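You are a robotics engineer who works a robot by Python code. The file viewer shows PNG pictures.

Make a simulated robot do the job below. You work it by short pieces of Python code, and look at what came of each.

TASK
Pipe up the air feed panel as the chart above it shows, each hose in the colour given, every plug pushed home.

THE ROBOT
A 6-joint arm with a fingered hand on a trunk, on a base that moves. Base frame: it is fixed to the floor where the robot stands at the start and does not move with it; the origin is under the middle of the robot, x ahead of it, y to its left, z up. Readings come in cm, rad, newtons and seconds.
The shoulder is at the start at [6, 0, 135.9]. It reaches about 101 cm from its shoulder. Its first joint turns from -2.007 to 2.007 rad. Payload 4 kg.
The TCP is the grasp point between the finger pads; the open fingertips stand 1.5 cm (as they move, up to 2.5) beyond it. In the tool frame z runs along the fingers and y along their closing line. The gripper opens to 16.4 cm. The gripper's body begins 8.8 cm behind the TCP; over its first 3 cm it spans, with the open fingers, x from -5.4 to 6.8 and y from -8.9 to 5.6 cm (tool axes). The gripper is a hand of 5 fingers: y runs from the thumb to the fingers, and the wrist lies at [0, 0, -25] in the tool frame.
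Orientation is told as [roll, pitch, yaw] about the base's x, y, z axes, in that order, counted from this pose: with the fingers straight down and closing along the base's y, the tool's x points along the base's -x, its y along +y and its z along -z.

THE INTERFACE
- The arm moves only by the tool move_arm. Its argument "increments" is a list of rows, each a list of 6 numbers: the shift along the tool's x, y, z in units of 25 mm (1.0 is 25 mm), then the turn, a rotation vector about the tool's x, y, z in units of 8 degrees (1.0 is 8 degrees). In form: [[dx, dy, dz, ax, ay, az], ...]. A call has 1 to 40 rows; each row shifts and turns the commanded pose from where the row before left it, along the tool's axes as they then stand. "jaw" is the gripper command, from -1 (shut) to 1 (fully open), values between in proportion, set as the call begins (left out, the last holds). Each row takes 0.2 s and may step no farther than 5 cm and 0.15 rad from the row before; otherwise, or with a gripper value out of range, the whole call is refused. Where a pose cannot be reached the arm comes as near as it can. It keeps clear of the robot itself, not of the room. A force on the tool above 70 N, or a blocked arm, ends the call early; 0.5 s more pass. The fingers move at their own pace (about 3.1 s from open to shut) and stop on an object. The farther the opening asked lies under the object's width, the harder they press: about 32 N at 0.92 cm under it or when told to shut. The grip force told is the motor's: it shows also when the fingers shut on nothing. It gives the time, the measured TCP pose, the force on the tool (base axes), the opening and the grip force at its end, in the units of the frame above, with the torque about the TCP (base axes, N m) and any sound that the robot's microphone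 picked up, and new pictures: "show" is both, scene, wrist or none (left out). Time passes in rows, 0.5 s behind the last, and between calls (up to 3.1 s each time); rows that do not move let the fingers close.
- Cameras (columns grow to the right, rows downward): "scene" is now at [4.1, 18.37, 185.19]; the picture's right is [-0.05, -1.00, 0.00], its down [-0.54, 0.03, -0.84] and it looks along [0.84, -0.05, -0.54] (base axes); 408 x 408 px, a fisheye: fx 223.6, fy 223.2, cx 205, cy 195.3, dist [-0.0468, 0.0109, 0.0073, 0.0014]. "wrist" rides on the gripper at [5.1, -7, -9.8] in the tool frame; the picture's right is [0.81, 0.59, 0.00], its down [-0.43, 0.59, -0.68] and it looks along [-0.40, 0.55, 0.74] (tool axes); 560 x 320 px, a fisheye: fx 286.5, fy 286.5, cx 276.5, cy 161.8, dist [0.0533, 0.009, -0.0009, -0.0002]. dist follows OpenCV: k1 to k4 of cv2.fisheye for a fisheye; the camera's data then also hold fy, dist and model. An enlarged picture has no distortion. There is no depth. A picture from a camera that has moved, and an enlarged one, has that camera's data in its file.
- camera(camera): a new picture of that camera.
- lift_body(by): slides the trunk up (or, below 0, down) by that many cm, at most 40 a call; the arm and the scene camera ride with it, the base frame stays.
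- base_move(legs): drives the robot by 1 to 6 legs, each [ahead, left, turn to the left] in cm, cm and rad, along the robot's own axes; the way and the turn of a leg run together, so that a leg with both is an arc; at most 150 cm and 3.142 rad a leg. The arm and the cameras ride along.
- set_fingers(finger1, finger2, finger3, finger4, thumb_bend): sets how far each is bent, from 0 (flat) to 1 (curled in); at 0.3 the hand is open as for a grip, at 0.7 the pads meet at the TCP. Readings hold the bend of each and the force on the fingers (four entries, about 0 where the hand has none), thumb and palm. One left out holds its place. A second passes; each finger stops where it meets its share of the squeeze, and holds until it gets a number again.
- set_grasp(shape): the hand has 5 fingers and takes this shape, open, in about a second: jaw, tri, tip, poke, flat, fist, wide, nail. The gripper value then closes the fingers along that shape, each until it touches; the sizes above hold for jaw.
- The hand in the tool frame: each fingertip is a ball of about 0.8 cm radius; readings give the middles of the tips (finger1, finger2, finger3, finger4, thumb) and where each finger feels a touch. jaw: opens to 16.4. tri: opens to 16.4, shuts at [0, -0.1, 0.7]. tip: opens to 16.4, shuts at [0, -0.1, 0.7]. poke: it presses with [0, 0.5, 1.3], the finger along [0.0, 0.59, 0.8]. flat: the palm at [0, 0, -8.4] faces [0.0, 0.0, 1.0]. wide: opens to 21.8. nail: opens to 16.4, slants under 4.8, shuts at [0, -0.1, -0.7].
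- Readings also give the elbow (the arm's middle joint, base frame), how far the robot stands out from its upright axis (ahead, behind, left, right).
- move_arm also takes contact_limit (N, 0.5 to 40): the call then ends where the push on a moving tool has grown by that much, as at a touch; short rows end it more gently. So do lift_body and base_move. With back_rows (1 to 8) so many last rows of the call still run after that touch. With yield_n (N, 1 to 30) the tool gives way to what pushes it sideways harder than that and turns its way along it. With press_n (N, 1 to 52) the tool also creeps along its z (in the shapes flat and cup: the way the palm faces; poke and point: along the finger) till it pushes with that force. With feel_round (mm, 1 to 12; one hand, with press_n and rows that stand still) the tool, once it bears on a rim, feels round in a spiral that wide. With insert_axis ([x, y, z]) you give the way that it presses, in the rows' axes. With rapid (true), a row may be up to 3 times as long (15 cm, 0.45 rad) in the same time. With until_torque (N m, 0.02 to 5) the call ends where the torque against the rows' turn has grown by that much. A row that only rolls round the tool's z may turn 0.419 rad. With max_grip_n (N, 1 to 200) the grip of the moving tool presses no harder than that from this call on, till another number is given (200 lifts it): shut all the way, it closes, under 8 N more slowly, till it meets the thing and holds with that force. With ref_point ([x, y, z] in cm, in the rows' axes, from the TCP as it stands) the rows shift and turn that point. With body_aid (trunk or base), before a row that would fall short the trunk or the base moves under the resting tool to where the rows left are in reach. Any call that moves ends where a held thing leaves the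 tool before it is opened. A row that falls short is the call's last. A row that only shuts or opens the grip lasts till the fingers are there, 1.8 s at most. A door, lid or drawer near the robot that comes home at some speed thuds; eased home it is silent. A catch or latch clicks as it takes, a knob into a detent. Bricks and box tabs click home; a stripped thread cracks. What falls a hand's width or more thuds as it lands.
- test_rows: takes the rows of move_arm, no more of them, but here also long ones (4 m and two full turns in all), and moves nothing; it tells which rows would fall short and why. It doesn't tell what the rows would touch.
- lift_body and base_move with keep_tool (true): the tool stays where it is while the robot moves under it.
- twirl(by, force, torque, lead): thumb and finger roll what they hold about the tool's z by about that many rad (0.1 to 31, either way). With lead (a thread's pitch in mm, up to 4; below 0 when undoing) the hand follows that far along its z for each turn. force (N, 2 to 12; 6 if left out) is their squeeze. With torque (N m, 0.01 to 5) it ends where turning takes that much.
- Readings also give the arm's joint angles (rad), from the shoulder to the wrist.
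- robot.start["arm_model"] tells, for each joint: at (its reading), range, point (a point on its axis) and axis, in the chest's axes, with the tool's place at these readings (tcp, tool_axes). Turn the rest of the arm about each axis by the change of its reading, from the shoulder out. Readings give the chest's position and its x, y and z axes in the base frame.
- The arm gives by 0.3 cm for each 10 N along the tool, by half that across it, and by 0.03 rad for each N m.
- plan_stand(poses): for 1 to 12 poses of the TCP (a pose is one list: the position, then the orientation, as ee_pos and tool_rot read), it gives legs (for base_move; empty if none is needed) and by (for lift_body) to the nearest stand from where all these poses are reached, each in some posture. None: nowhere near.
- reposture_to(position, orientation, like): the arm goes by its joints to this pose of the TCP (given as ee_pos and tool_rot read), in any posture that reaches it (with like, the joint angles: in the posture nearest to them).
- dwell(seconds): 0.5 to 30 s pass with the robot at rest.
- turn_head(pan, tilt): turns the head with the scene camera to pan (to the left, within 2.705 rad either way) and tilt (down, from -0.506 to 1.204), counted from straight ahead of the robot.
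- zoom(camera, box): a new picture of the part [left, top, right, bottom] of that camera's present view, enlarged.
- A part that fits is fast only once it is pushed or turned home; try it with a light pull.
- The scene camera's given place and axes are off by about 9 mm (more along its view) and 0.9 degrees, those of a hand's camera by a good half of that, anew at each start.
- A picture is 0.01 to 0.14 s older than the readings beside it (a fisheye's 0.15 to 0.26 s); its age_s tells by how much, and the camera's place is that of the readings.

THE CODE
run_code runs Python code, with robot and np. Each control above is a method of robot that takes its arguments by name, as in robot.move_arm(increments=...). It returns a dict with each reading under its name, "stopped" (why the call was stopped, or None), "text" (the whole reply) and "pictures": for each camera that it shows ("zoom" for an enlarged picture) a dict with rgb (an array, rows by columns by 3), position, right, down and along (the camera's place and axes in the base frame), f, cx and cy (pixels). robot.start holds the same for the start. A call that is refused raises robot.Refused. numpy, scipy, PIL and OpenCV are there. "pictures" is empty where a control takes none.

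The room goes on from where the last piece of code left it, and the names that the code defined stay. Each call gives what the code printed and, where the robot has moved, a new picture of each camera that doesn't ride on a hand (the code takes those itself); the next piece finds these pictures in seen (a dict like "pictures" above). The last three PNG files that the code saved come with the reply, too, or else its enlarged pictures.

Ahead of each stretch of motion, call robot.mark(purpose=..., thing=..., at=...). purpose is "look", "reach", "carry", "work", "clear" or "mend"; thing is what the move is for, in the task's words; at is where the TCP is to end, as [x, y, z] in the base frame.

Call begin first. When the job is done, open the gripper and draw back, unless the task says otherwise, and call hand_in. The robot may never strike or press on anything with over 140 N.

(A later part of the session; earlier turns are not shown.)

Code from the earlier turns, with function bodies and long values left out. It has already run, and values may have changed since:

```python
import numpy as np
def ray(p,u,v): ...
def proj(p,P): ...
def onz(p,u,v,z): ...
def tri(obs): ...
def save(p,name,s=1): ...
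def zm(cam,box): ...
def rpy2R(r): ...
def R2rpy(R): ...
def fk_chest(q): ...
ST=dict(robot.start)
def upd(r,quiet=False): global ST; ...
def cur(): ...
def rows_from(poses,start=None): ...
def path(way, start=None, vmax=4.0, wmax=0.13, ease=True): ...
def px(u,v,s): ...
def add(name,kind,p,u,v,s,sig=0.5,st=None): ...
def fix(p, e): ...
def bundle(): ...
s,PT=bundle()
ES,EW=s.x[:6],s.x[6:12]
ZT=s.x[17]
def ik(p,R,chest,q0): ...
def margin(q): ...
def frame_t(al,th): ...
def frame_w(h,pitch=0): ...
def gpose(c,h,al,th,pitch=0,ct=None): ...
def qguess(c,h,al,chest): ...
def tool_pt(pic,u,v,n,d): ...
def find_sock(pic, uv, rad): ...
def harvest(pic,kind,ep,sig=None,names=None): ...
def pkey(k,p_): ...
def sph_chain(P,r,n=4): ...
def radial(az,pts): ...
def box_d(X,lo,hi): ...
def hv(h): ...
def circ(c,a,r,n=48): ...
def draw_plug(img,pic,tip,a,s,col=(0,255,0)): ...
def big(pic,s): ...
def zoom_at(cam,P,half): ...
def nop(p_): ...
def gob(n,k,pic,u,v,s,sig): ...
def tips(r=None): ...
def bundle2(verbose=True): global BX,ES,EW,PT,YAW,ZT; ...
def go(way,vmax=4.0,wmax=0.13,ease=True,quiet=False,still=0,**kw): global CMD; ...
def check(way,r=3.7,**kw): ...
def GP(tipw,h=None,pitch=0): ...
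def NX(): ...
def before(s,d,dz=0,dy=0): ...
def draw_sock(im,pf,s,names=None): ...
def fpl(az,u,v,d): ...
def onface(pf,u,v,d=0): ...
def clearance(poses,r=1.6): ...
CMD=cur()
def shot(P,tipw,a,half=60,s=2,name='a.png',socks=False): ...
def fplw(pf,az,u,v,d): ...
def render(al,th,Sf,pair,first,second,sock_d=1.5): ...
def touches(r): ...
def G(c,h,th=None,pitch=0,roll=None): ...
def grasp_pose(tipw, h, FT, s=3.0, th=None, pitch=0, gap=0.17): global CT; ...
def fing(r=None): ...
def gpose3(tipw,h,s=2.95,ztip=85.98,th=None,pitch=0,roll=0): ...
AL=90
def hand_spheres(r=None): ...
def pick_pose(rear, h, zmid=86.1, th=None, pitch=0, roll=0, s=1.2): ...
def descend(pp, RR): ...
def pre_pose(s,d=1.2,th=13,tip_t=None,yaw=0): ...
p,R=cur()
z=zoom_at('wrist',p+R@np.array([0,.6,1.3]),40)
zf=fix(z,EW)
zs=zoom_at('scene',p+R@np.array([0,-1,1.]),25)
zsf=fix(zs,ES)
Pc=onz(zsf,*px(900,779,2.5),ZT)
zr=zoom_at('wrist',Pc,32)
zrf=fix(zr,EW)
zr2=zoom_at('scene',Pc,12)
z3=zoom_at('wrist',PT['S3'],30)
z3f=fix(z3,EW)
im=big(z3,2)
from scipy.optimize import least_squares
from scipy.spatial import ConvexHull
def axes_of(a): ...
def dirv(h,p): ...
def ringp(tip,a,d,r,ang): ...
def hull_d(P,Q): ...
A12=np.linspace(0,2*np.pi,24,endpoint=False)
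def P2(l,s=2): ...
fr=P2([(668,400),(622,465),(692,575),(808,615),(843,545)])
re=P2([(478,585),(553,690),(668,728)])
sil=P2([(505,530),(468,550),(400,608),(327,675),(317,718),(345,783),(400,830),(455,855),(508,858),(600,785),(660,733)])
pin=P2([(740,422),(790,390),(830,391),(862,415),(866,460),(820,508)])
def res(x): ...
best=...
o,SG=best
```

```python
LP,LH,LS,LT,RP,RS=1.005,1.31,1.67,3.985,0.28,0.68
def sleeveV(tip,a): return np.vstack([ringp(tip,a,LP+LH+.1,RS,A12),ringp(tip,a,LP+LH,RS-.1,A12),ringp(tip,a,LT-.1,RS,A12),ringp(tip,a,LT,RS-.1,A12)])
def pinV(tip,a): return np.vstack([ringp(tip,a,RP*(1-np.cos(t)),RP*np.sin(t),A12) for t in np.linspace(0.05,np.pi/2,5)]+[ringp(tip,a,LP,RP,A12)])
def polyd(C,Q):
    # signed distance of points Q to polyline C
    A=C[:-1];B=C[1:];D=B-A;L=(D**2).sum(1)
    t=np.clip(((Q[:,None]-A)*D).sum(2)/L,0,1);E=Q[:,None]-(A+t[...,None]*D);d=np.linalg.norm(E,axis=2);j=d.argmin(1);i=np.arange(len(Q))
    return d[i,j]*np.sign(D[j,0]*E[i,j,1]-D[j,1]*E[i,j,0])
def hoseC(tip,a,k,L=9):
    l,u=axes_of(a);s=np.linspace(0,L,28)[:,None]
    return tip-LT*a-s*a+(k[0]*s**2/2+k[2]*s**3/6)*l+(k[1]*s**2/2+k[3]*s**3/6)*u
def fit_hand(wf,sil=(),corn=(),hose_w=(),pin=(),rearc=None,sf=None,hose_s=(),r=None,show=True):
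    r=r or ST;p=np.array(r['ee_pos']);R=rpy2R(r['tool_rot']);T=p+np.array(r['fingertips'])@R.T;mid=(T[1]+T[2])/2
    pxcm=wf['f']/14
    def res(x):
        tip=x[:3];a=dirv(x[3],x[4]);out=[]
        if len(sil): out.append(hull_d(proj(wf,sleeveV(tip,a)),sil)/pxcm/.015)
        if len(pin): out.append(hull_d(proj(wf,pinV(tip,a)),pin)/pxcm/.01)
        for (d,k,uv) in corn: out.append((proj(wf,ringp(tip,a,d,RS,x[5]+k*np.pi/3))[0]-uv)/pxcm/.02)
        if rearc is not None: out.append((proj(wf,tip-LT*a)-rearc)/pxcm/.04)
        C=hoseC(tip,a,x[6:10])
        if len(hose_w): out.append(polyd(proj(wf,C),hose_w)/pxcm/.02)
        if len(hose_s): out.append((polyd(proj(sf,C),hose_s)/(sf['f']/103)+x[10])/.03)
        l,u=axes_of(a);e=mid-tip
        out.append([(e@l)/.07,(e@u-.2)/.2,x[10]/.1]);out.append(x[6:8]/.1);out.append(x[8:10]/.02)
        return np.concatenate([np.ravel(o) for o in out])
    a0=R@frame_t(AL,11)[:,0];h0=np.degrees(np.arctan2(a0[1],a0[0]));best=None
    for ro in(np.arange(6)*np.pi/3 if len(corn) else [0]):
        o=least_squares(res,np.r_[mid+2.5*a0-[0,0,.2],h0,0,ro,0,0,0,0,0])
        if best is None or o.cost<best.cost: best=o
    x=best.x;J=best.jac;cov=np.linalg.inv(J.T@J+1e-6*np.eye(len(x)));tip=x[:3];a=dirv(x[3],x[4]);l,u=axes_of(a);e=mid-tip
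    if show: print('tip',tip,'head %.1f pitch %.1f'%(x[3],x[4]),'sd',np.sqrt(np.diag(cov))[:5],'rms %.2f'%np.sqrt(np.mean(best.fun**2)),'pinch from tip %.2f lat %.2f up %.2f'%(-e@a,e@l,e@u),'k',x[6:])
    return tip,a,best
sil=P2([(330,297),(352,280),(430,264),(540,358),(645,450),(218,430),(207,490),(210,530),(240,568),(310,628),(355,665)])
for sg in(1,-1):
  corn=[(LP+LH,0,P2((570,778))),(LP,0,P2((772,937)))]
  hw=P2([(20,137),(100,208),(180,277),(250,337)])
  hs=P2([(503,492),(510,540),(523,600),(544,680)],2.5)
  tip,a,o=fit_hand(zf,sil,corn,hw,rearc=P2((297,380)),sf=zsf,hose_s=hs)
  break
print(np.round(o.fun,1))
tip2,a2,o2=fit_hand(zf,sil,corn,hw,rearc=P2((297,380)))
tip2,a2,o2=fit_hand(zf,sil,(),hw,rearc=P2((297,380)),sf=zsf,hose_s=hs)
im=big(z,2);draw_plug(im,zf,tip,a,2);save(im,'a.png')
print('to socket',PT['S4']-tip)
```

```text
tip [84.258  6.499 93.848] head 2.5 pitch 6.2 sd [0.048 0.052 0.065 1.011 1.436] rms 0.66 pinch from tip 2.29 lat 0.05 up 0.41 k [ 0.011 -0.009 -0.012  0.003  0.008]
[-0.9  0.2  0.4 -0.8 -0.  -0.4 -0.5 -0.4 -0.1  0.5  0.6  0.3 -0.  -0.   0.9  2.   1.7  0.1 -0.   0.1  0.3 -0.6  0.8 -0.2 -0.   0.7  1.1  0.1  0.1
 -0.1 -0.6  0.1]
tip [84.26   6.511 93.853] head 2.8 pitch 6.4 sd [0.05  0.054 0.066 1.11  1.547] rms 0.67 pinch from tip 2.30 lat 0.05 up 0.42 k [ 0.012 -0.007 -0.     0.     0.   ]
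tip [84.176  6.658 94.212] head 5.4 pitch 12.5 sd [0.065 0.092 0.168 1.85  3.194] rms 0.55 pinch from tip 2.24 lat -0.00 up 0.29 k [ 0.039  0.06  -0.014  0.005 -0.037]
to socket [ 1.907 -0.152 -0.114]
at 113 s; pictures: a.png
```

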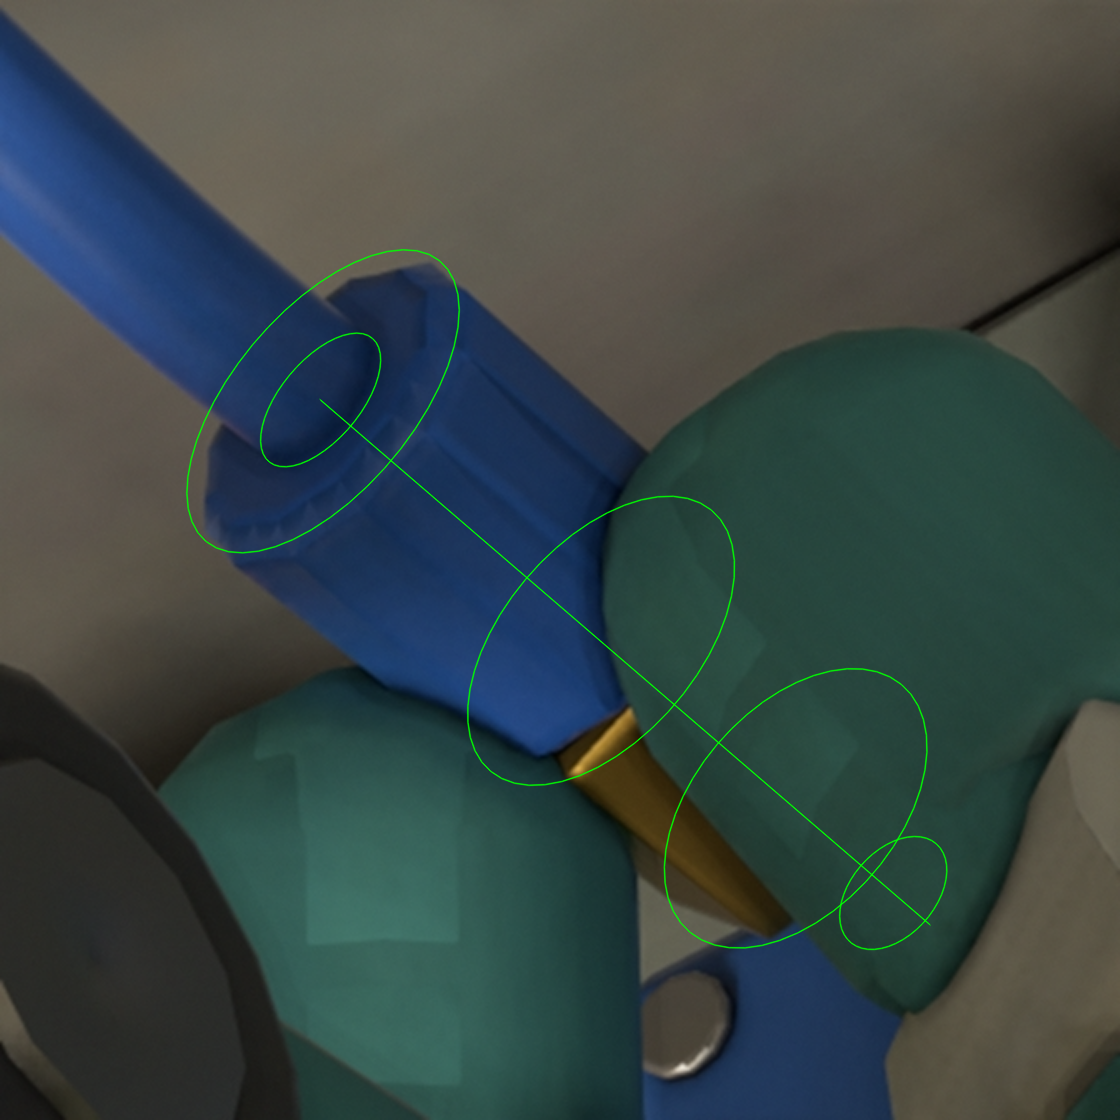

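```python
def pinch_w(r=None):
    r=r or ST;T=np.array(r['ee_pos'])+np.array(r['fingertips'])@rpy2R(r['tool_rot']).T;return (T[1]+T[2])/2
def pinch_t(r=None):
    r=r or ST;T=np.array(r['fingertips']);return (T[1]+T[2])/2
ct=pinch_t();print(ct)
for th in(13,18,22,26,30,35):
    R=frame_w(np.degrees(YAW))@frame_t(AL,th).T;o=[]
    for dep in(0,.5,1.0):
        c=PT['S4']+(dep-2.3)*NX()+[0,0,.35];o.append(clearance([(c-R@ct,R)],(1.6,11.7)))
    print(th,[k['blocks'][:2] for k in o],o[-1]['table'],o[-1]['panel'])
```

```text
[-0.075  1.11   1.015]
13 [(0.2, 'f2'), (-0.3, 'f2'), (-0.79, 'f2')] (8.24, 'f2', 0) (2.6, 'f2', 0)
18 [(0.71, 'f2'), (0.21, 'f2'), (-0.29, 'f2')] (8.25, 'f2', 0) (3.1, 'f2', 0)
22 [(1.11, 'f2'), (0.61, 'f2'), (0.12, 'f2')] (8.26, 'f2', 0) (3.51, 'f2', 0)
26 [(1.32, 'f3'), (0.82, 'f3'), (0.32, 'f3')] (7.91, 'f1', 0) (3.72, 'f3', 0)
30 [(1.38, 'f2'), (0.88, 'f2'), (0.38, 'f2')] (7.55, 'f1', 0) (3.78, 'f2', 0)
35 [(1.39, 'f2'), (0.89, 'f2'), (0.39, 'f2')] (7.1, 'f1', 0) (3.79, 'f2', 0)
at 113 s; pictures: none, as the robot has not moved
```

```python
p,R=cur();E=p-CMD[0];RE=R@CMD[1].T
tip_t=R.T@(tip-p);a_t=R.T@a
def Rh(th,yaw=0): return frame_w(np.degrees(YAW)+yaw)@frame_t(AL,th).T
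def tip_pose(s,dep,th,yaw=0,dz=0,dy=0):
    R=Rh(th,yaw);return PT[s]+dep*NX()+[0,dy,dz]-R@tip_t-E,RE.T@R
way=[tip_pose('S4',-.5,15,-3),tip_pose('S4',0.4,17,-3)]
robot.mark(purpose='work',thing='blue hose plug into SUPPLY BLOCK 4',at=[float(x) for x in way[-1][0]])
r=go(way,vmax=0.5,ease=False,contact_limit=5);fing()
p,R=cur();tw=p+R@tip_t;print('tip rel',tw-PT['S4'])
z,zf=shot(tw-1.8*NX(),tw,R@a_t,half=45,s=2,name='a.png',socks=True)
print(r['text'][:400])
```

```text
t 114.0 stop: None pos [82.9, 6.45, 94.41] rot [0.295, -0.002, -1.652] F [-2.9, 0.2, -1.0] T [0.02, 0.03, -0.02] w 11.73 gf 5.8 q [-0.124, 0.717, 0.0, 1.73, -0.159, 0.408, 0.346]
   err [-0.053 -0.037 -0.117] ff [5.3, 5.8] []
  f 1 N 0.0 bend 0.0 u,z,v [-3.58 -1.12 11.22] Z 94.42 
  f 2 N 5.3 bend 0.66 u,z,v [0.83 1.   0.95] Z 93.69 touch [0.92 1.21 0.41] Z 93.52
  f 3 N 5.8 bend 0.65 u,z,v [ 1.01  1.01 -1.2 ] Z 93.74 touch [ 0.9   1.26 -0.58] Z 93.47
  f 4 N 0.0 bend 0.02 u,z,v [ -3.66  -1.1  -11.15] Z 94.42 
tip rel [ 0.411 -0.171  0.038]
clock: 114.0
ee_pos: [82.9, 6.45, 94.41]
tool_rot: [0.295, -0.002, -1.652]
wrist_force: [-2.9, 0.2, -1.0]
torque: [0.02, 0.03, -0.02]
grip_width: 11.73
gripper_force: 5.8
shape: fingers
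bend: [0.0, 0.66, 0.65, 0.02, 1.0]
finger forces: [0.0, 5.3, 5.8, 0.0, 0.1, 0.1]
fingertips: [[11.22, -3.58, -1.12], [0.95, 0.83, 1.0], [-1.2, 1.01, 1.01], [-11.15, -3.66, -1.1], [0.05, 2.9, -4.05]]
touch: [-, [0.4
at 114 s; pictures: scene, a.png
```

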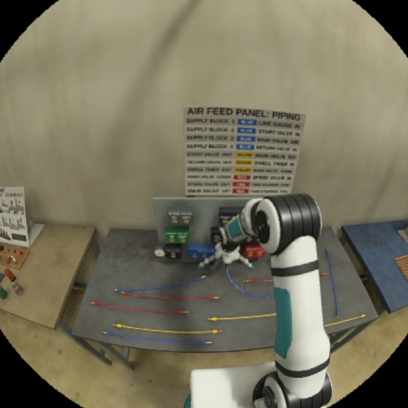

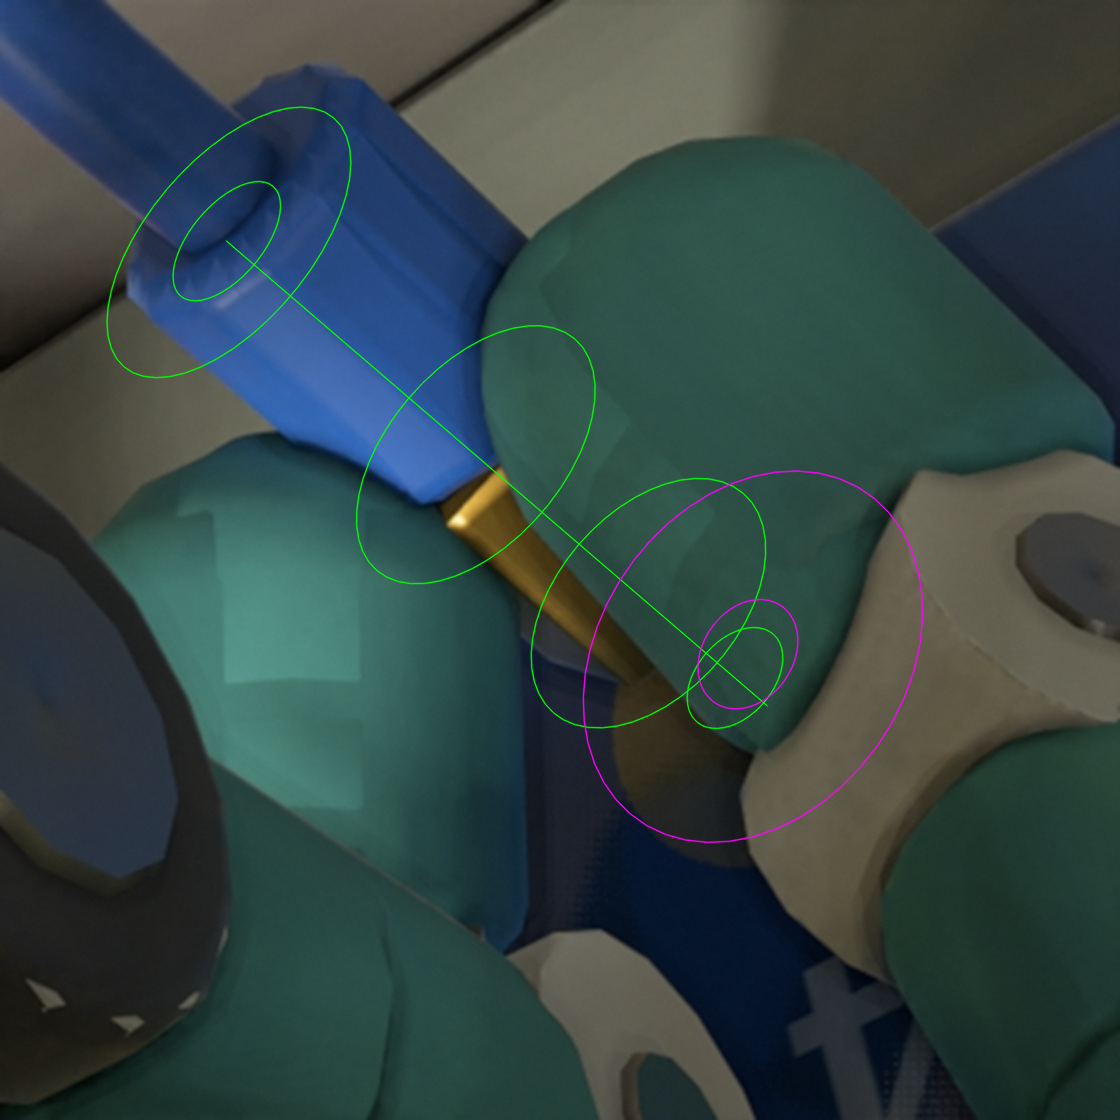

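```python
z=zoom_at('wrist',tw-1.9*NX(),42);zf=fix(z,EW);im=big(z,2);draw_sock(im,zf,2);save(im,'a.png')
z3=zoom_at('wrist',PT['S3'],30);z3f=fix(z3,EW);im=big(z3,1);draw_sock(im,z3f,1);save(im,'c.png')
zs=zoom_at('scene',p+R@np.array([0,-1,1.]),25);zsf=fix(zs,ES);save(zs,'b.png',2.5)
print(z['position'],p+R@np.array([5.1,-7,-9.8]))
```

```text
[ 73.61  12.42 101.68] [ 73.799  12.322 101.741]
at 114 s; pictures: a.png, c.png, b.png
```

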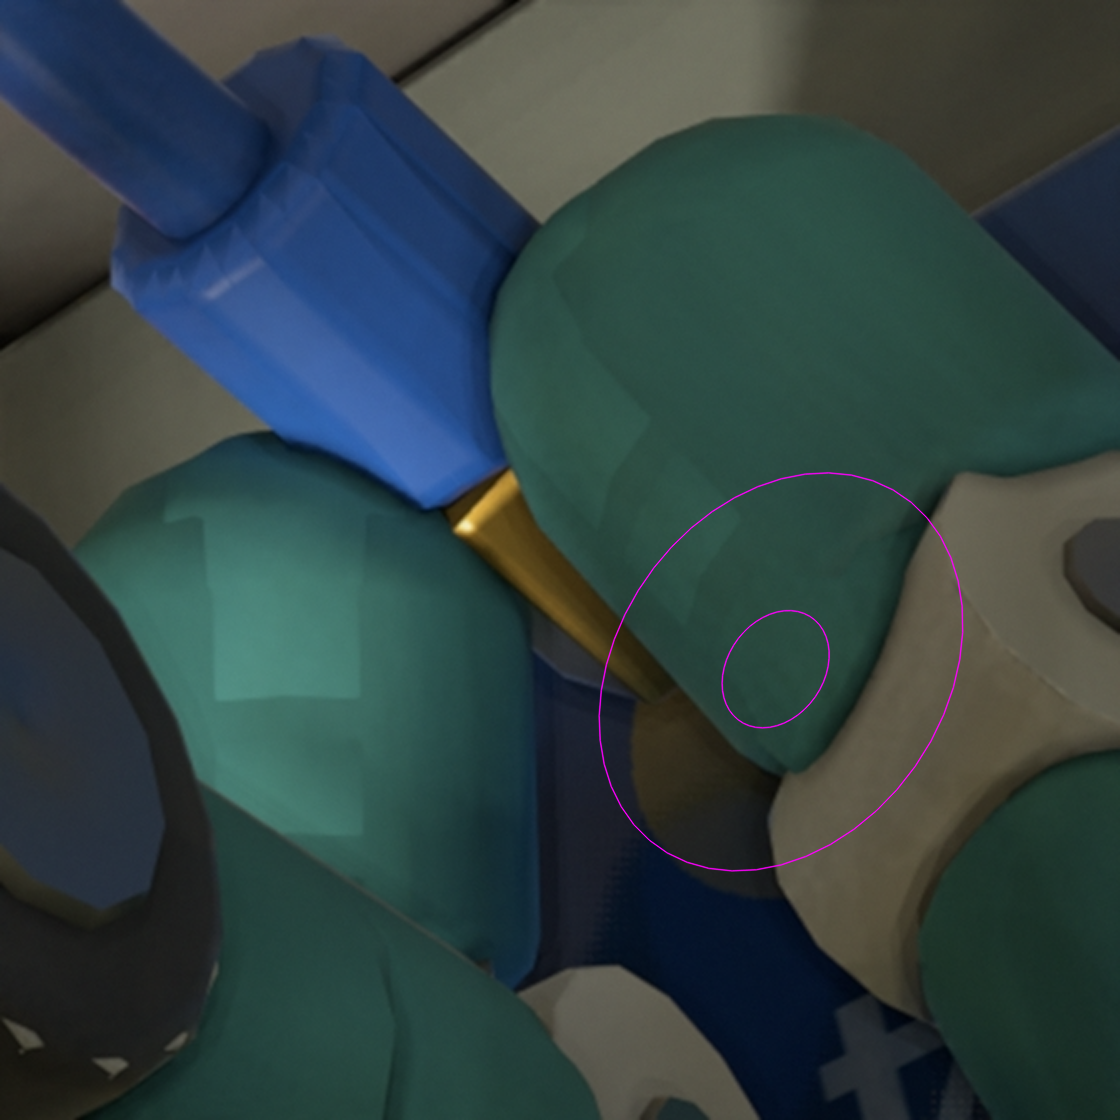

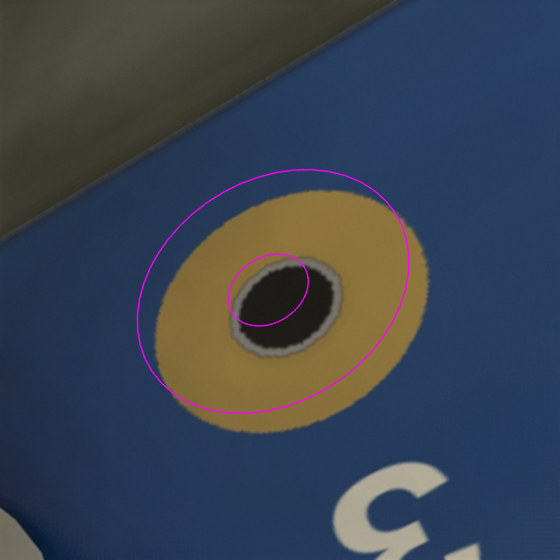

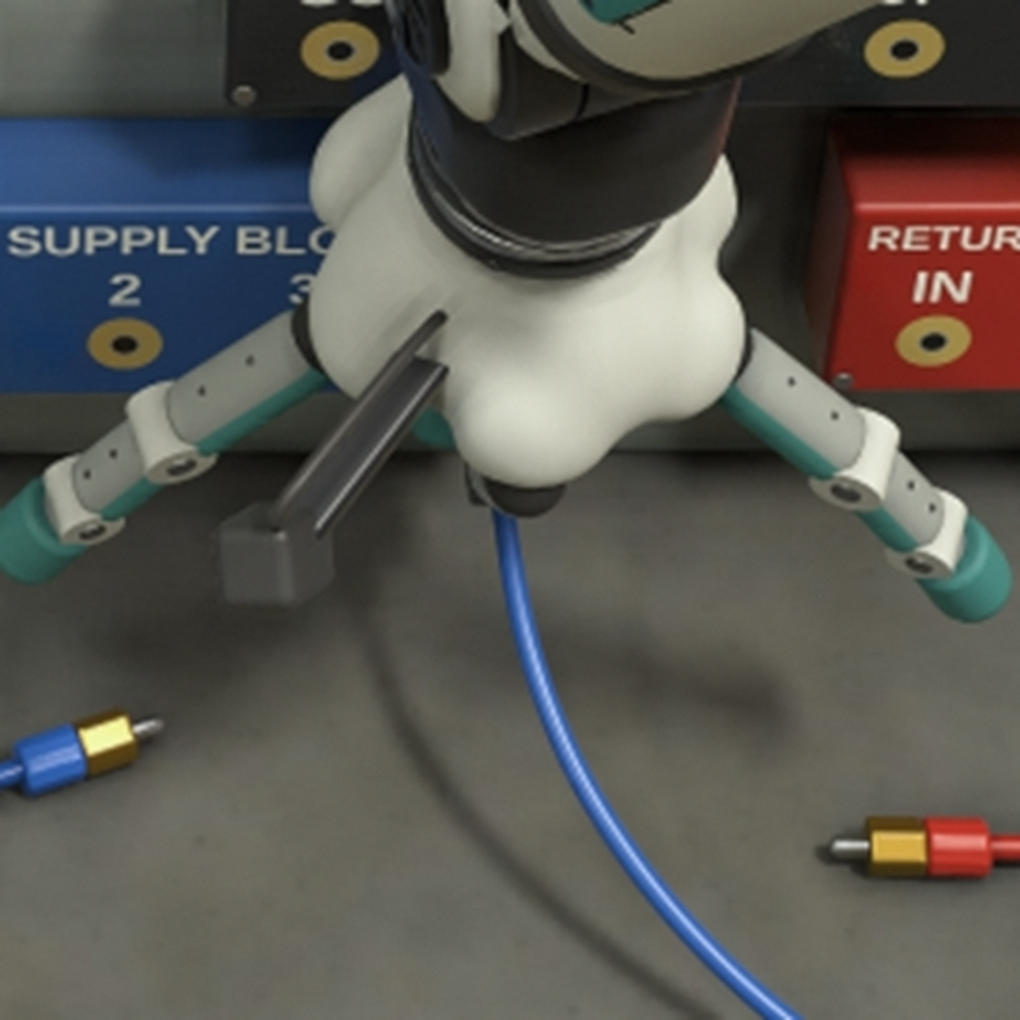

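```python
sil=P2([(228,78),(262,56),(305,39),(355,52),(450,142),(538,222),(120,207),(112,255),(114,287),(180,348),(265,425)])
corn=[(LP+LH,0,P2((457,530))),(LP,0,P2((655,700)))]
hw=P2([(40,20),(110,88),(175,150)])
hs=P2([(506,520),(511,570),(523,630),(547,710)],2.5)
tipn,an,o=fit_hand(zf,sil,corn,hw,rearc=P2((205,172)))
print(np.round(o.fun,1),tipn-PT['S4'])
im=big(z,2);draw_plug(im,zf,tipn,an,2);save(im,'a.png')
```

```text
tip [86.553  6.442 93.739] head 3.0 pitch 15.2 sd [0.045 0.059 0.073 1.221 1.719] rms 0.97 pinch from tip 2.42 lat -0.08 up 0.63 k [-0.023  0.013  0.    -0.     0.   ]
[-1.1 -0.7  1.1  1.5  0.3 -0.1  0.6  0.2 -0.  -1.7  0.1 -0.8  0.4  0.8 -0.3  0.8 -0.7  0.5 -1.2 -2.5 -1.2  2.2  0.  -0.2  0.1  0.  -0. ] [0.388 0.095 0.005]
at 114 s; pictures: a.png
```

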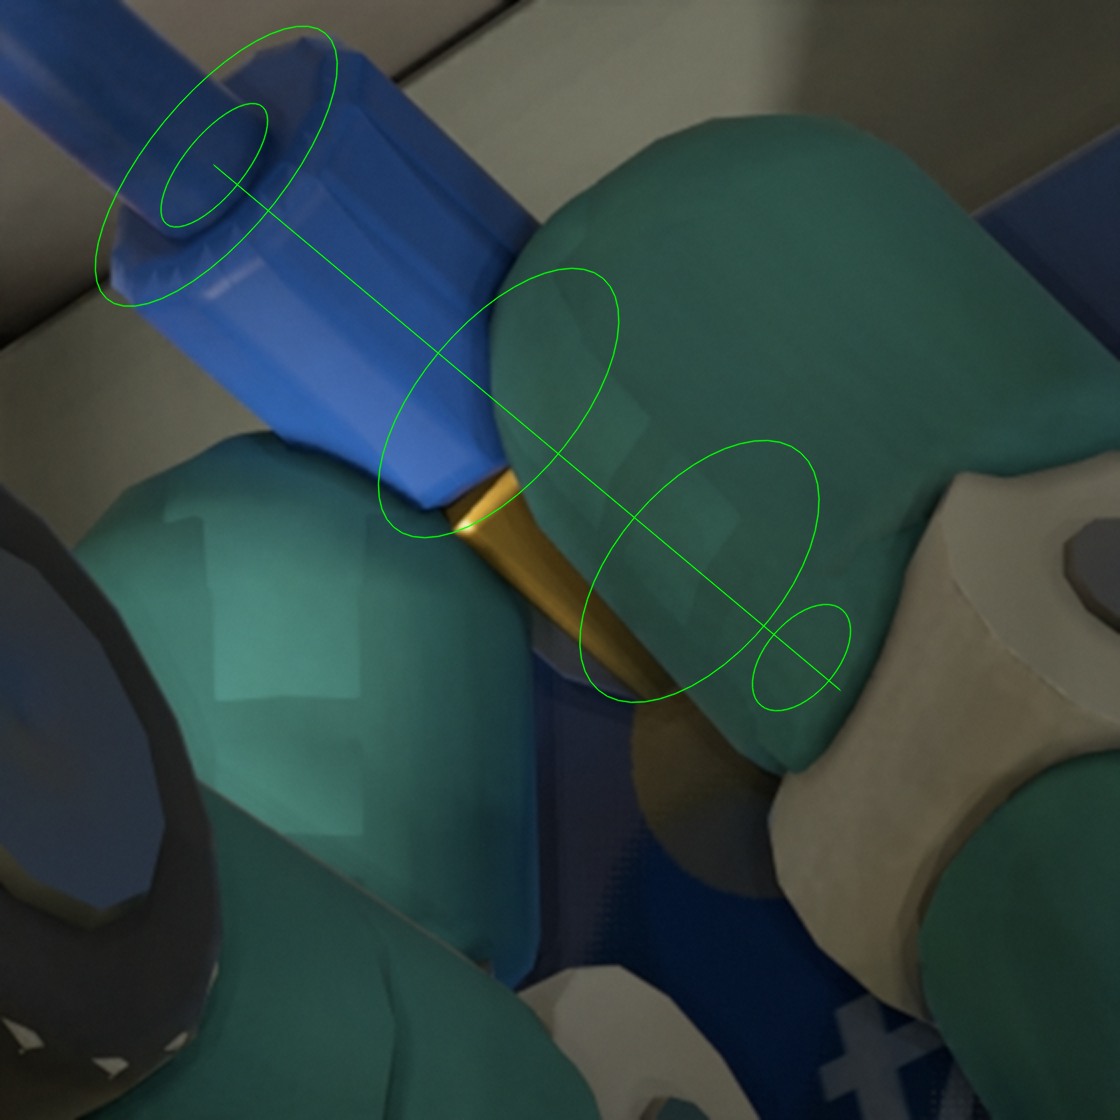

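```python
p,R=cur();E=p-CMD[0];RE=R@CMD[1].T
ax_t=R.T@(tipn-2.35*an-p)
def ax_pose(s,dep,th,yaw=0,dz=0,dy=0,L=2.35):
    R=Rh(th,yaw);return PT[s]+(dep-L)*NX()+[0,dy,dz]-R@ax_t-E,RE.T@R
print(p+R@ax_t-PT['S4'])
way=[ax_pose('S4',.7,20,-2,dz=-.2),ax_pose('S4',1.45,24,-1,dz=-.05)]
robot.mark(purpose='work',thing='blue hose plug into SUPPLY BLOCK 4',at=[float(x) for x in way[-1][0]])
r=go(way,vmax=0.35,ease=False,contact_limit=14,still=1);fing()
p,R=cur();print('axis pt rel',p+R@ax_t-PT['S4'])
z=zoom_at('wrist',p+R@ax_t+.4*NX(),42);zf=fix(z,EW);im=big(z,2);draw_sock(im,zf,2);draw_plug(im,zf,PT['S4']+NX(),NX(),2);save(im,'a.png')
print(r['text'][:600])
```

```text
[-1.877 -0.022 -0.61 ]
t 115.2 stop: None pos [83.32, 6.62, 94.54] rot [0.413, 0.0, -1.616] F [-6.6, -0.4, -0.1] T [-0.03, 0.06, 0.0] w 11.73 gf 7.0 q [-0.126, 0.693, 0.0, 1.808, -0.293, 0.243, 0.445]
   err [-0.458  0.139 -0.365] ff [6.3, 6.4] []
  f 1 N 0.0 bend 0.0 u,z,v [-3.58 -1.12 11.22] Z 94.13 
  f 2 N 6.3 bend 0.68 u,z,v [0.5  0.83 0.86] Z 93.98 touch [0.52 1.08 0.33] Z 93.76
  f 3 N 6.4 bend 0.67 u,z,v [ 0.66  0.76 -1.23] Z 94.11 touch [ 0.52  0.96 -0.56] Z 93.87
  f 4 N 0.1 bend 0.02 u,z,v [ -3.66  -1.1  -11.15] Z 94.08 
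axis pt rel [-1.311  0.194 -0.307]
clock: 115.2
ee_pos: [83.32, 6.62, 94.54]
tool_rot: [0.413, 0.0, -1.616]
wrist_force: [-6.6, -0.4, -0.1]
torque: [-0.03, 0.06, 0.0]
grip_width: 11.73
gripper_force: 7.0
shape: fingers
bend: [0.0, 0.68, 0.67, 0.02, 1.0]
finger forces: [0.0, 6.3, 6.4, 0.1, 0.0, 0.0]
fingertips: [[11.22, -3.58, -1.12], [0.86, 0.5, 0.83], [-1.23, 0.66, 0.76], [-11.15, -3.66, -1.1], [0.05, 2.9, -4.05]]
touch: [-, [0.33, 0.52, 1.08], [-0.56, 0.52, 0.96], -, -]
joint angles: [-0.126, 0.693, 0.0, 1.808, -0.293, 0.243, 0.445]
elbow: [46.1, 3.22, 147.63]
joints allow a turn about the tool's z of: [2.618, -3.491]
trunk t
at 115 s; pictures: scene, a.png
```

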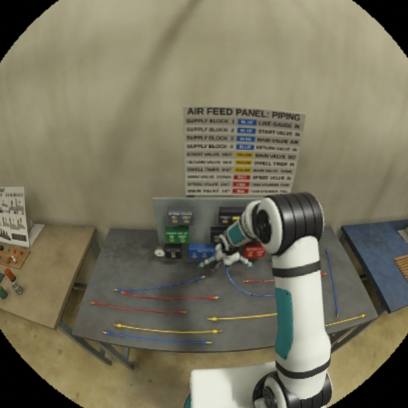

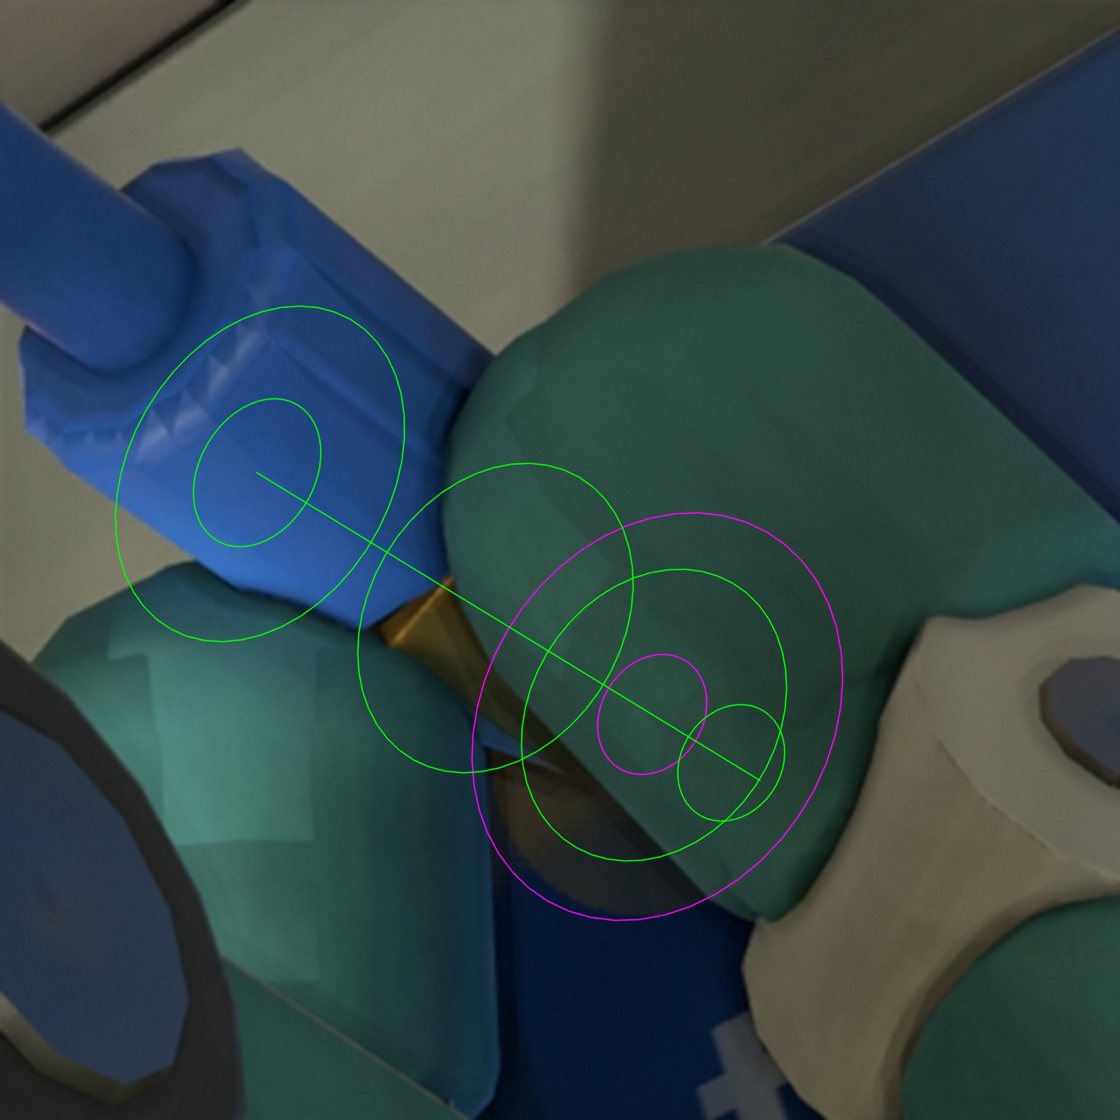

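```python
z=zoom_at('wrist',p+R@ax_t-.1*NX(),42);zf2=fix(z,EW)
sil=P2([(122,188),(160,164),(238,150),(290,186),(400,280),(492,356),(22,325),(20,370),(26,428),(65,467),(130,513),(190,556)])
corn=[(LP+LH,0,P2((388,642))),(LP,0,P2((595,795)))]
hw=P2([(20,215),(80,265)])
tipn,an,o=fit_hand(zf,sil,corn,hw,rearc=P2((118,295)))
print(np.round(o.fun,1),tipn-PT['S4'])
im=big(z,2);draw_plug(im,zf2,tipn,an,2);draw_sock(im,zf2,2);save(im,'a.png')
z3=zoom_at('wrist',PT['S3'],30);z3f=fix(z3,EW);im=big(z3,1);draw_sock(im,z3f,1);save(im,'c.png')
w=robot.camera(camera='wrist')['pictures']['wrist'];save(w,'b.png',2)
print(r['text'])
```

```text
tip [86.517  6.581 93.998] head 3.0 pitch 13.3 sd [0.049 0.051 0.058 1.083 1.373] rms 0.66 pinch from tip 2.29 lat -0.06 up 0.59 k [-0.041  0.026 -0.     0.     0.   ]
[-0.6  0.1  0.9  0.9 -0.1 -0.3  0.4 -0.9 -0.4  0.1  0.2  0.3  0.4  1.1 -0.1 -0.2  0.6 -0.6 -0.3 -1.3 -0.9  1.9  0.  -0.4  0.3 -0.   0. ] [0.352 0.235 0.264]
clock: 115.2
ee_pos: [83.32, 6.62, 94.54]
tool_rot: [0.413, 0.0, -1.616]
wrist_force: [-6.6, -0.4, -0.1]
torque: [-0.03, 0.06, 0.0]
grip_width: 11.73
gripper_force: 7.0
shape: fingers
bend: [0.0, 0.68, 0.67, 0.02, 1.0]
finger forces: [0.0, 6.3, 6.4, 0.1, 0.0, 0.0]
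fingertips: [[11.22, -3.58, -1.12], [0.86, 0.5, 0.83], [-1.23, 0.66, 0.76], [-11.15, -3.66, -1.1], [0.05, 2.9, -4.05]]
touch: [-, [0.33, 0.52, 1.08], [-0.56, 0.52, 0.96], -, -]
joint angles: [-0.126, 0.693, 0.0, 1.808, -0.293, 0.243, 0.445]
elbow: [46.1, 3.22, 147.63]
joints allow a turn about the tool's z of: [2.618, -3.491]
trunk travel left (down, up): [-75.7, 23.3]
robot x, y, heading: [14.46, 0.01, 0.008]
stands out: [71.5, 33.2, 30.8, 30.8]
chest position: [14.94, 0.25, 122.76]
chest axes: [[1.0, 0.0046, -0.001], [-0.0046, 1.0, -0.0011], [0.001, 0.0011, 1.0]]
head pan, tilt: [-0.052, 0.572]
at 115 s; pictures: a.png, c.png, b.png
```

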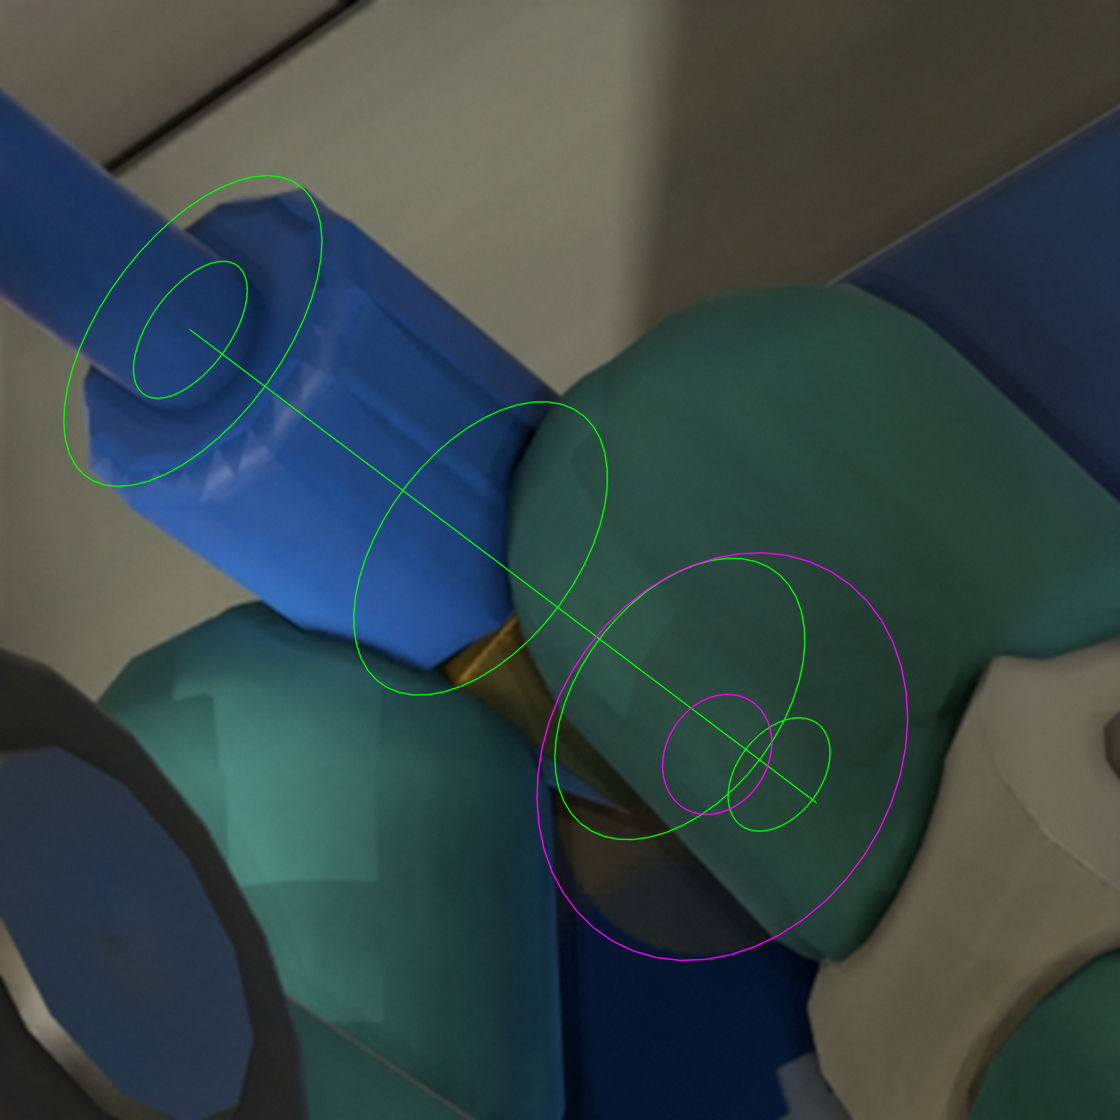

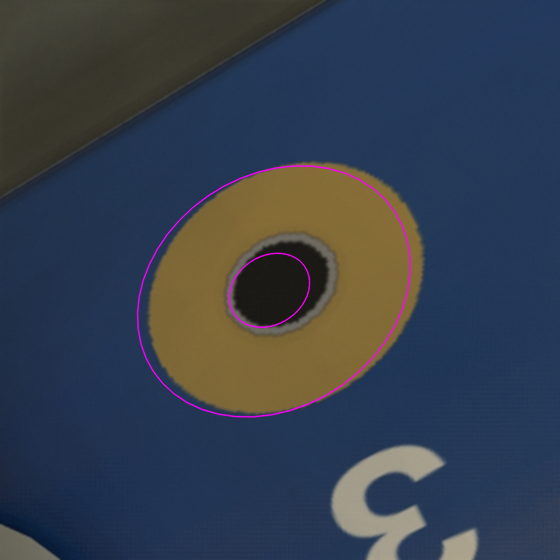

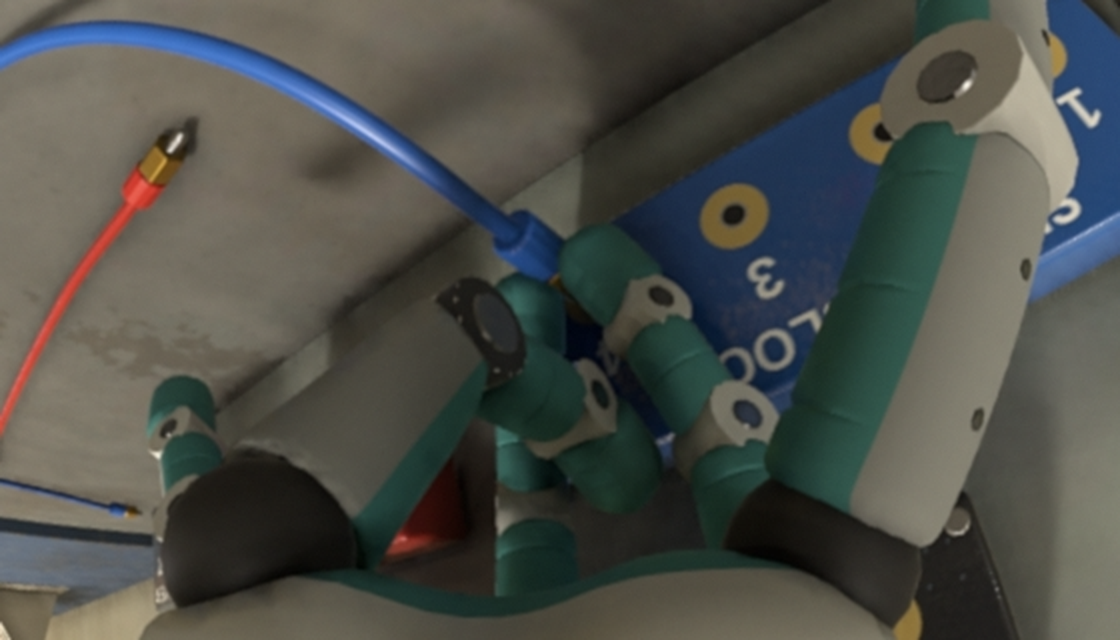

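```python
way=[(CMD[0]+0.25*NX()+[0,-.08,.4],CMD[1]),(CMD[0]+0.8*NX()+[0,-.1,.5],CMD[1])]
robot.mark(purpose='work',thing='blue hose plug into SUPPLY BLOCK 4',at=[float(x) for x in way[-1][0]])
r=go(way,vmax=0.35,ease=False,contact_limit=10,still=1);fing()
p,R=cur();print('pinch rel',pinch_w()-PT['S4'])
z=zoom_at('wrist',pinch_w()-.1*NX()-[0,0,.4],42);zf=fix(z,EW);im=big(z,2);draw_sock(im,zf,2);draw_plug(im,zf,PT['S4']+NX(),NX(),2);save(im,'a.png')
print(r['text'])
```

```text
t 116.6 stop: None pos [84.13, 6.52, 95.27] rot [0.424, -0.003, -1.617] F [-10.0, 0.9, 2.4] T [-0.03, -0.2, -0.04] w 11.73 gf 9.1 q [-0.124, 0.693, 0.0, 1.789, -0.295, 0.251, 0.445]
   err [-0.447  0.159 -0.135] ff [8.0, 10.2] []
  f 1 N 0.1 bend 0.0 u,z,v [-3.58 -1.12 11.22] Z 94.78 
  f 2 N 8.0 bend 0.69 u,z,v [0.52 0.82 0.84] Z 94.73 touch [0.69 1.68 0.33] Z 94.02
  f 3 N 10.2 bend 0.68 u,z,v [ 0.45  0.76 -0.96] Z 94.77 touch [ 2.96 -1.37 -2.06] Z 97.74
  f 4 N 0.1 bend 0.02 u,z,v [ -3.66  -1.1  -11.15] Z 94.80 
pinch rel [-1.272  0.077  1.016]
clock: 116.6
ee_pos: [84.13, 6.52, 95.27]
tool_rot: [0.424, -0.003, -1.617]
wrist_force: [-10.0, 0.9, 2.4]
torque: [-0.03, -0.2, -0.04]
grip_width: 11.73
gripper_force: 9.1
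shape: fingers
bend: [0.0, 0.69, 0.68, 0.02, 1.0]
finger forces: [0.1, 8.0, 10.2, 0.1, 0.0, 0.1]
fingertips: [[11.22, -3.58, -1.12], [0.84, 0.52, 0.82], [-0.96, 0.45, 0.76], [-11.15, -3.66, -1.1], [0.05, 2.9, -4.05]]
touch: [-, [0.33, 0.69, 1.68], [-2.06, 2.96, -1.37], -, -]
joint angles: [-0.124, 0.693, 0.0, 1.789, -0.295, 0.251, 0.445]
elbow: [46.33, 2.94, 147.81]
joints allow a turn about the tool's z of: [2.618, -3.491]
trunk travel left (down, up): [-75.7, 23.3]
robot x, y, heading: [14.46, 0.01, 0.008]
stands out: [72.2, 33.2, 30.8, 30.8]
chest position: [14.93, 0.08, 122.82]
chest axes: [[1.0, 0.0047, -0.0005], [-0.0047, 1.0, -0.0012], [0.0005, 0.0012, 1.0]]
head pan, tilt: [-0.052, 0.572]
at 117 s; pictures: scene, a.png
```

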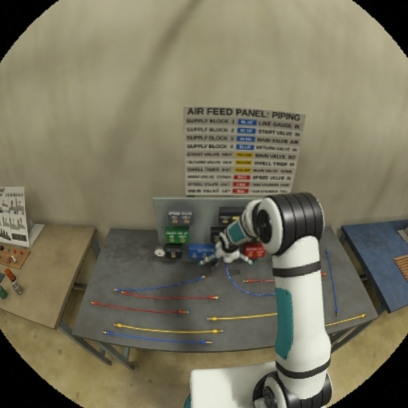

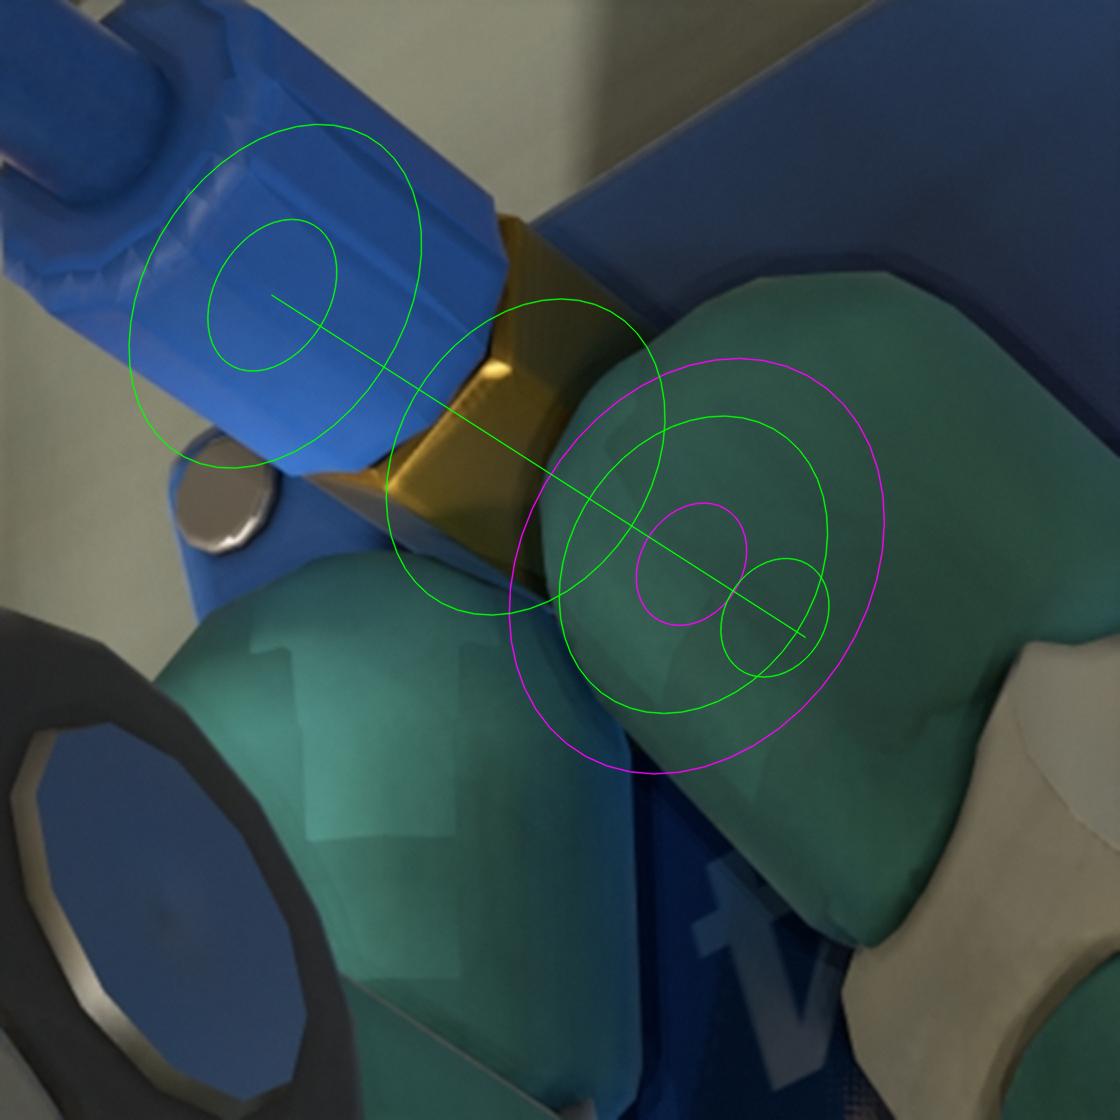

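```python
z=zoom_at('wrist',PT['S4']-2.2*NX()-[0,0,.4],45);zf=fix(z,EW);save(z,'a.png',2)
z3=zoom_at('wrist',PT['S3'],30);z3f=fix(z3,EW);im=big(z3,1);draw_sock(im,z3f,1);save(im,'c.png')
```

```text
at 117 s; pictures: a.png, c.png
```

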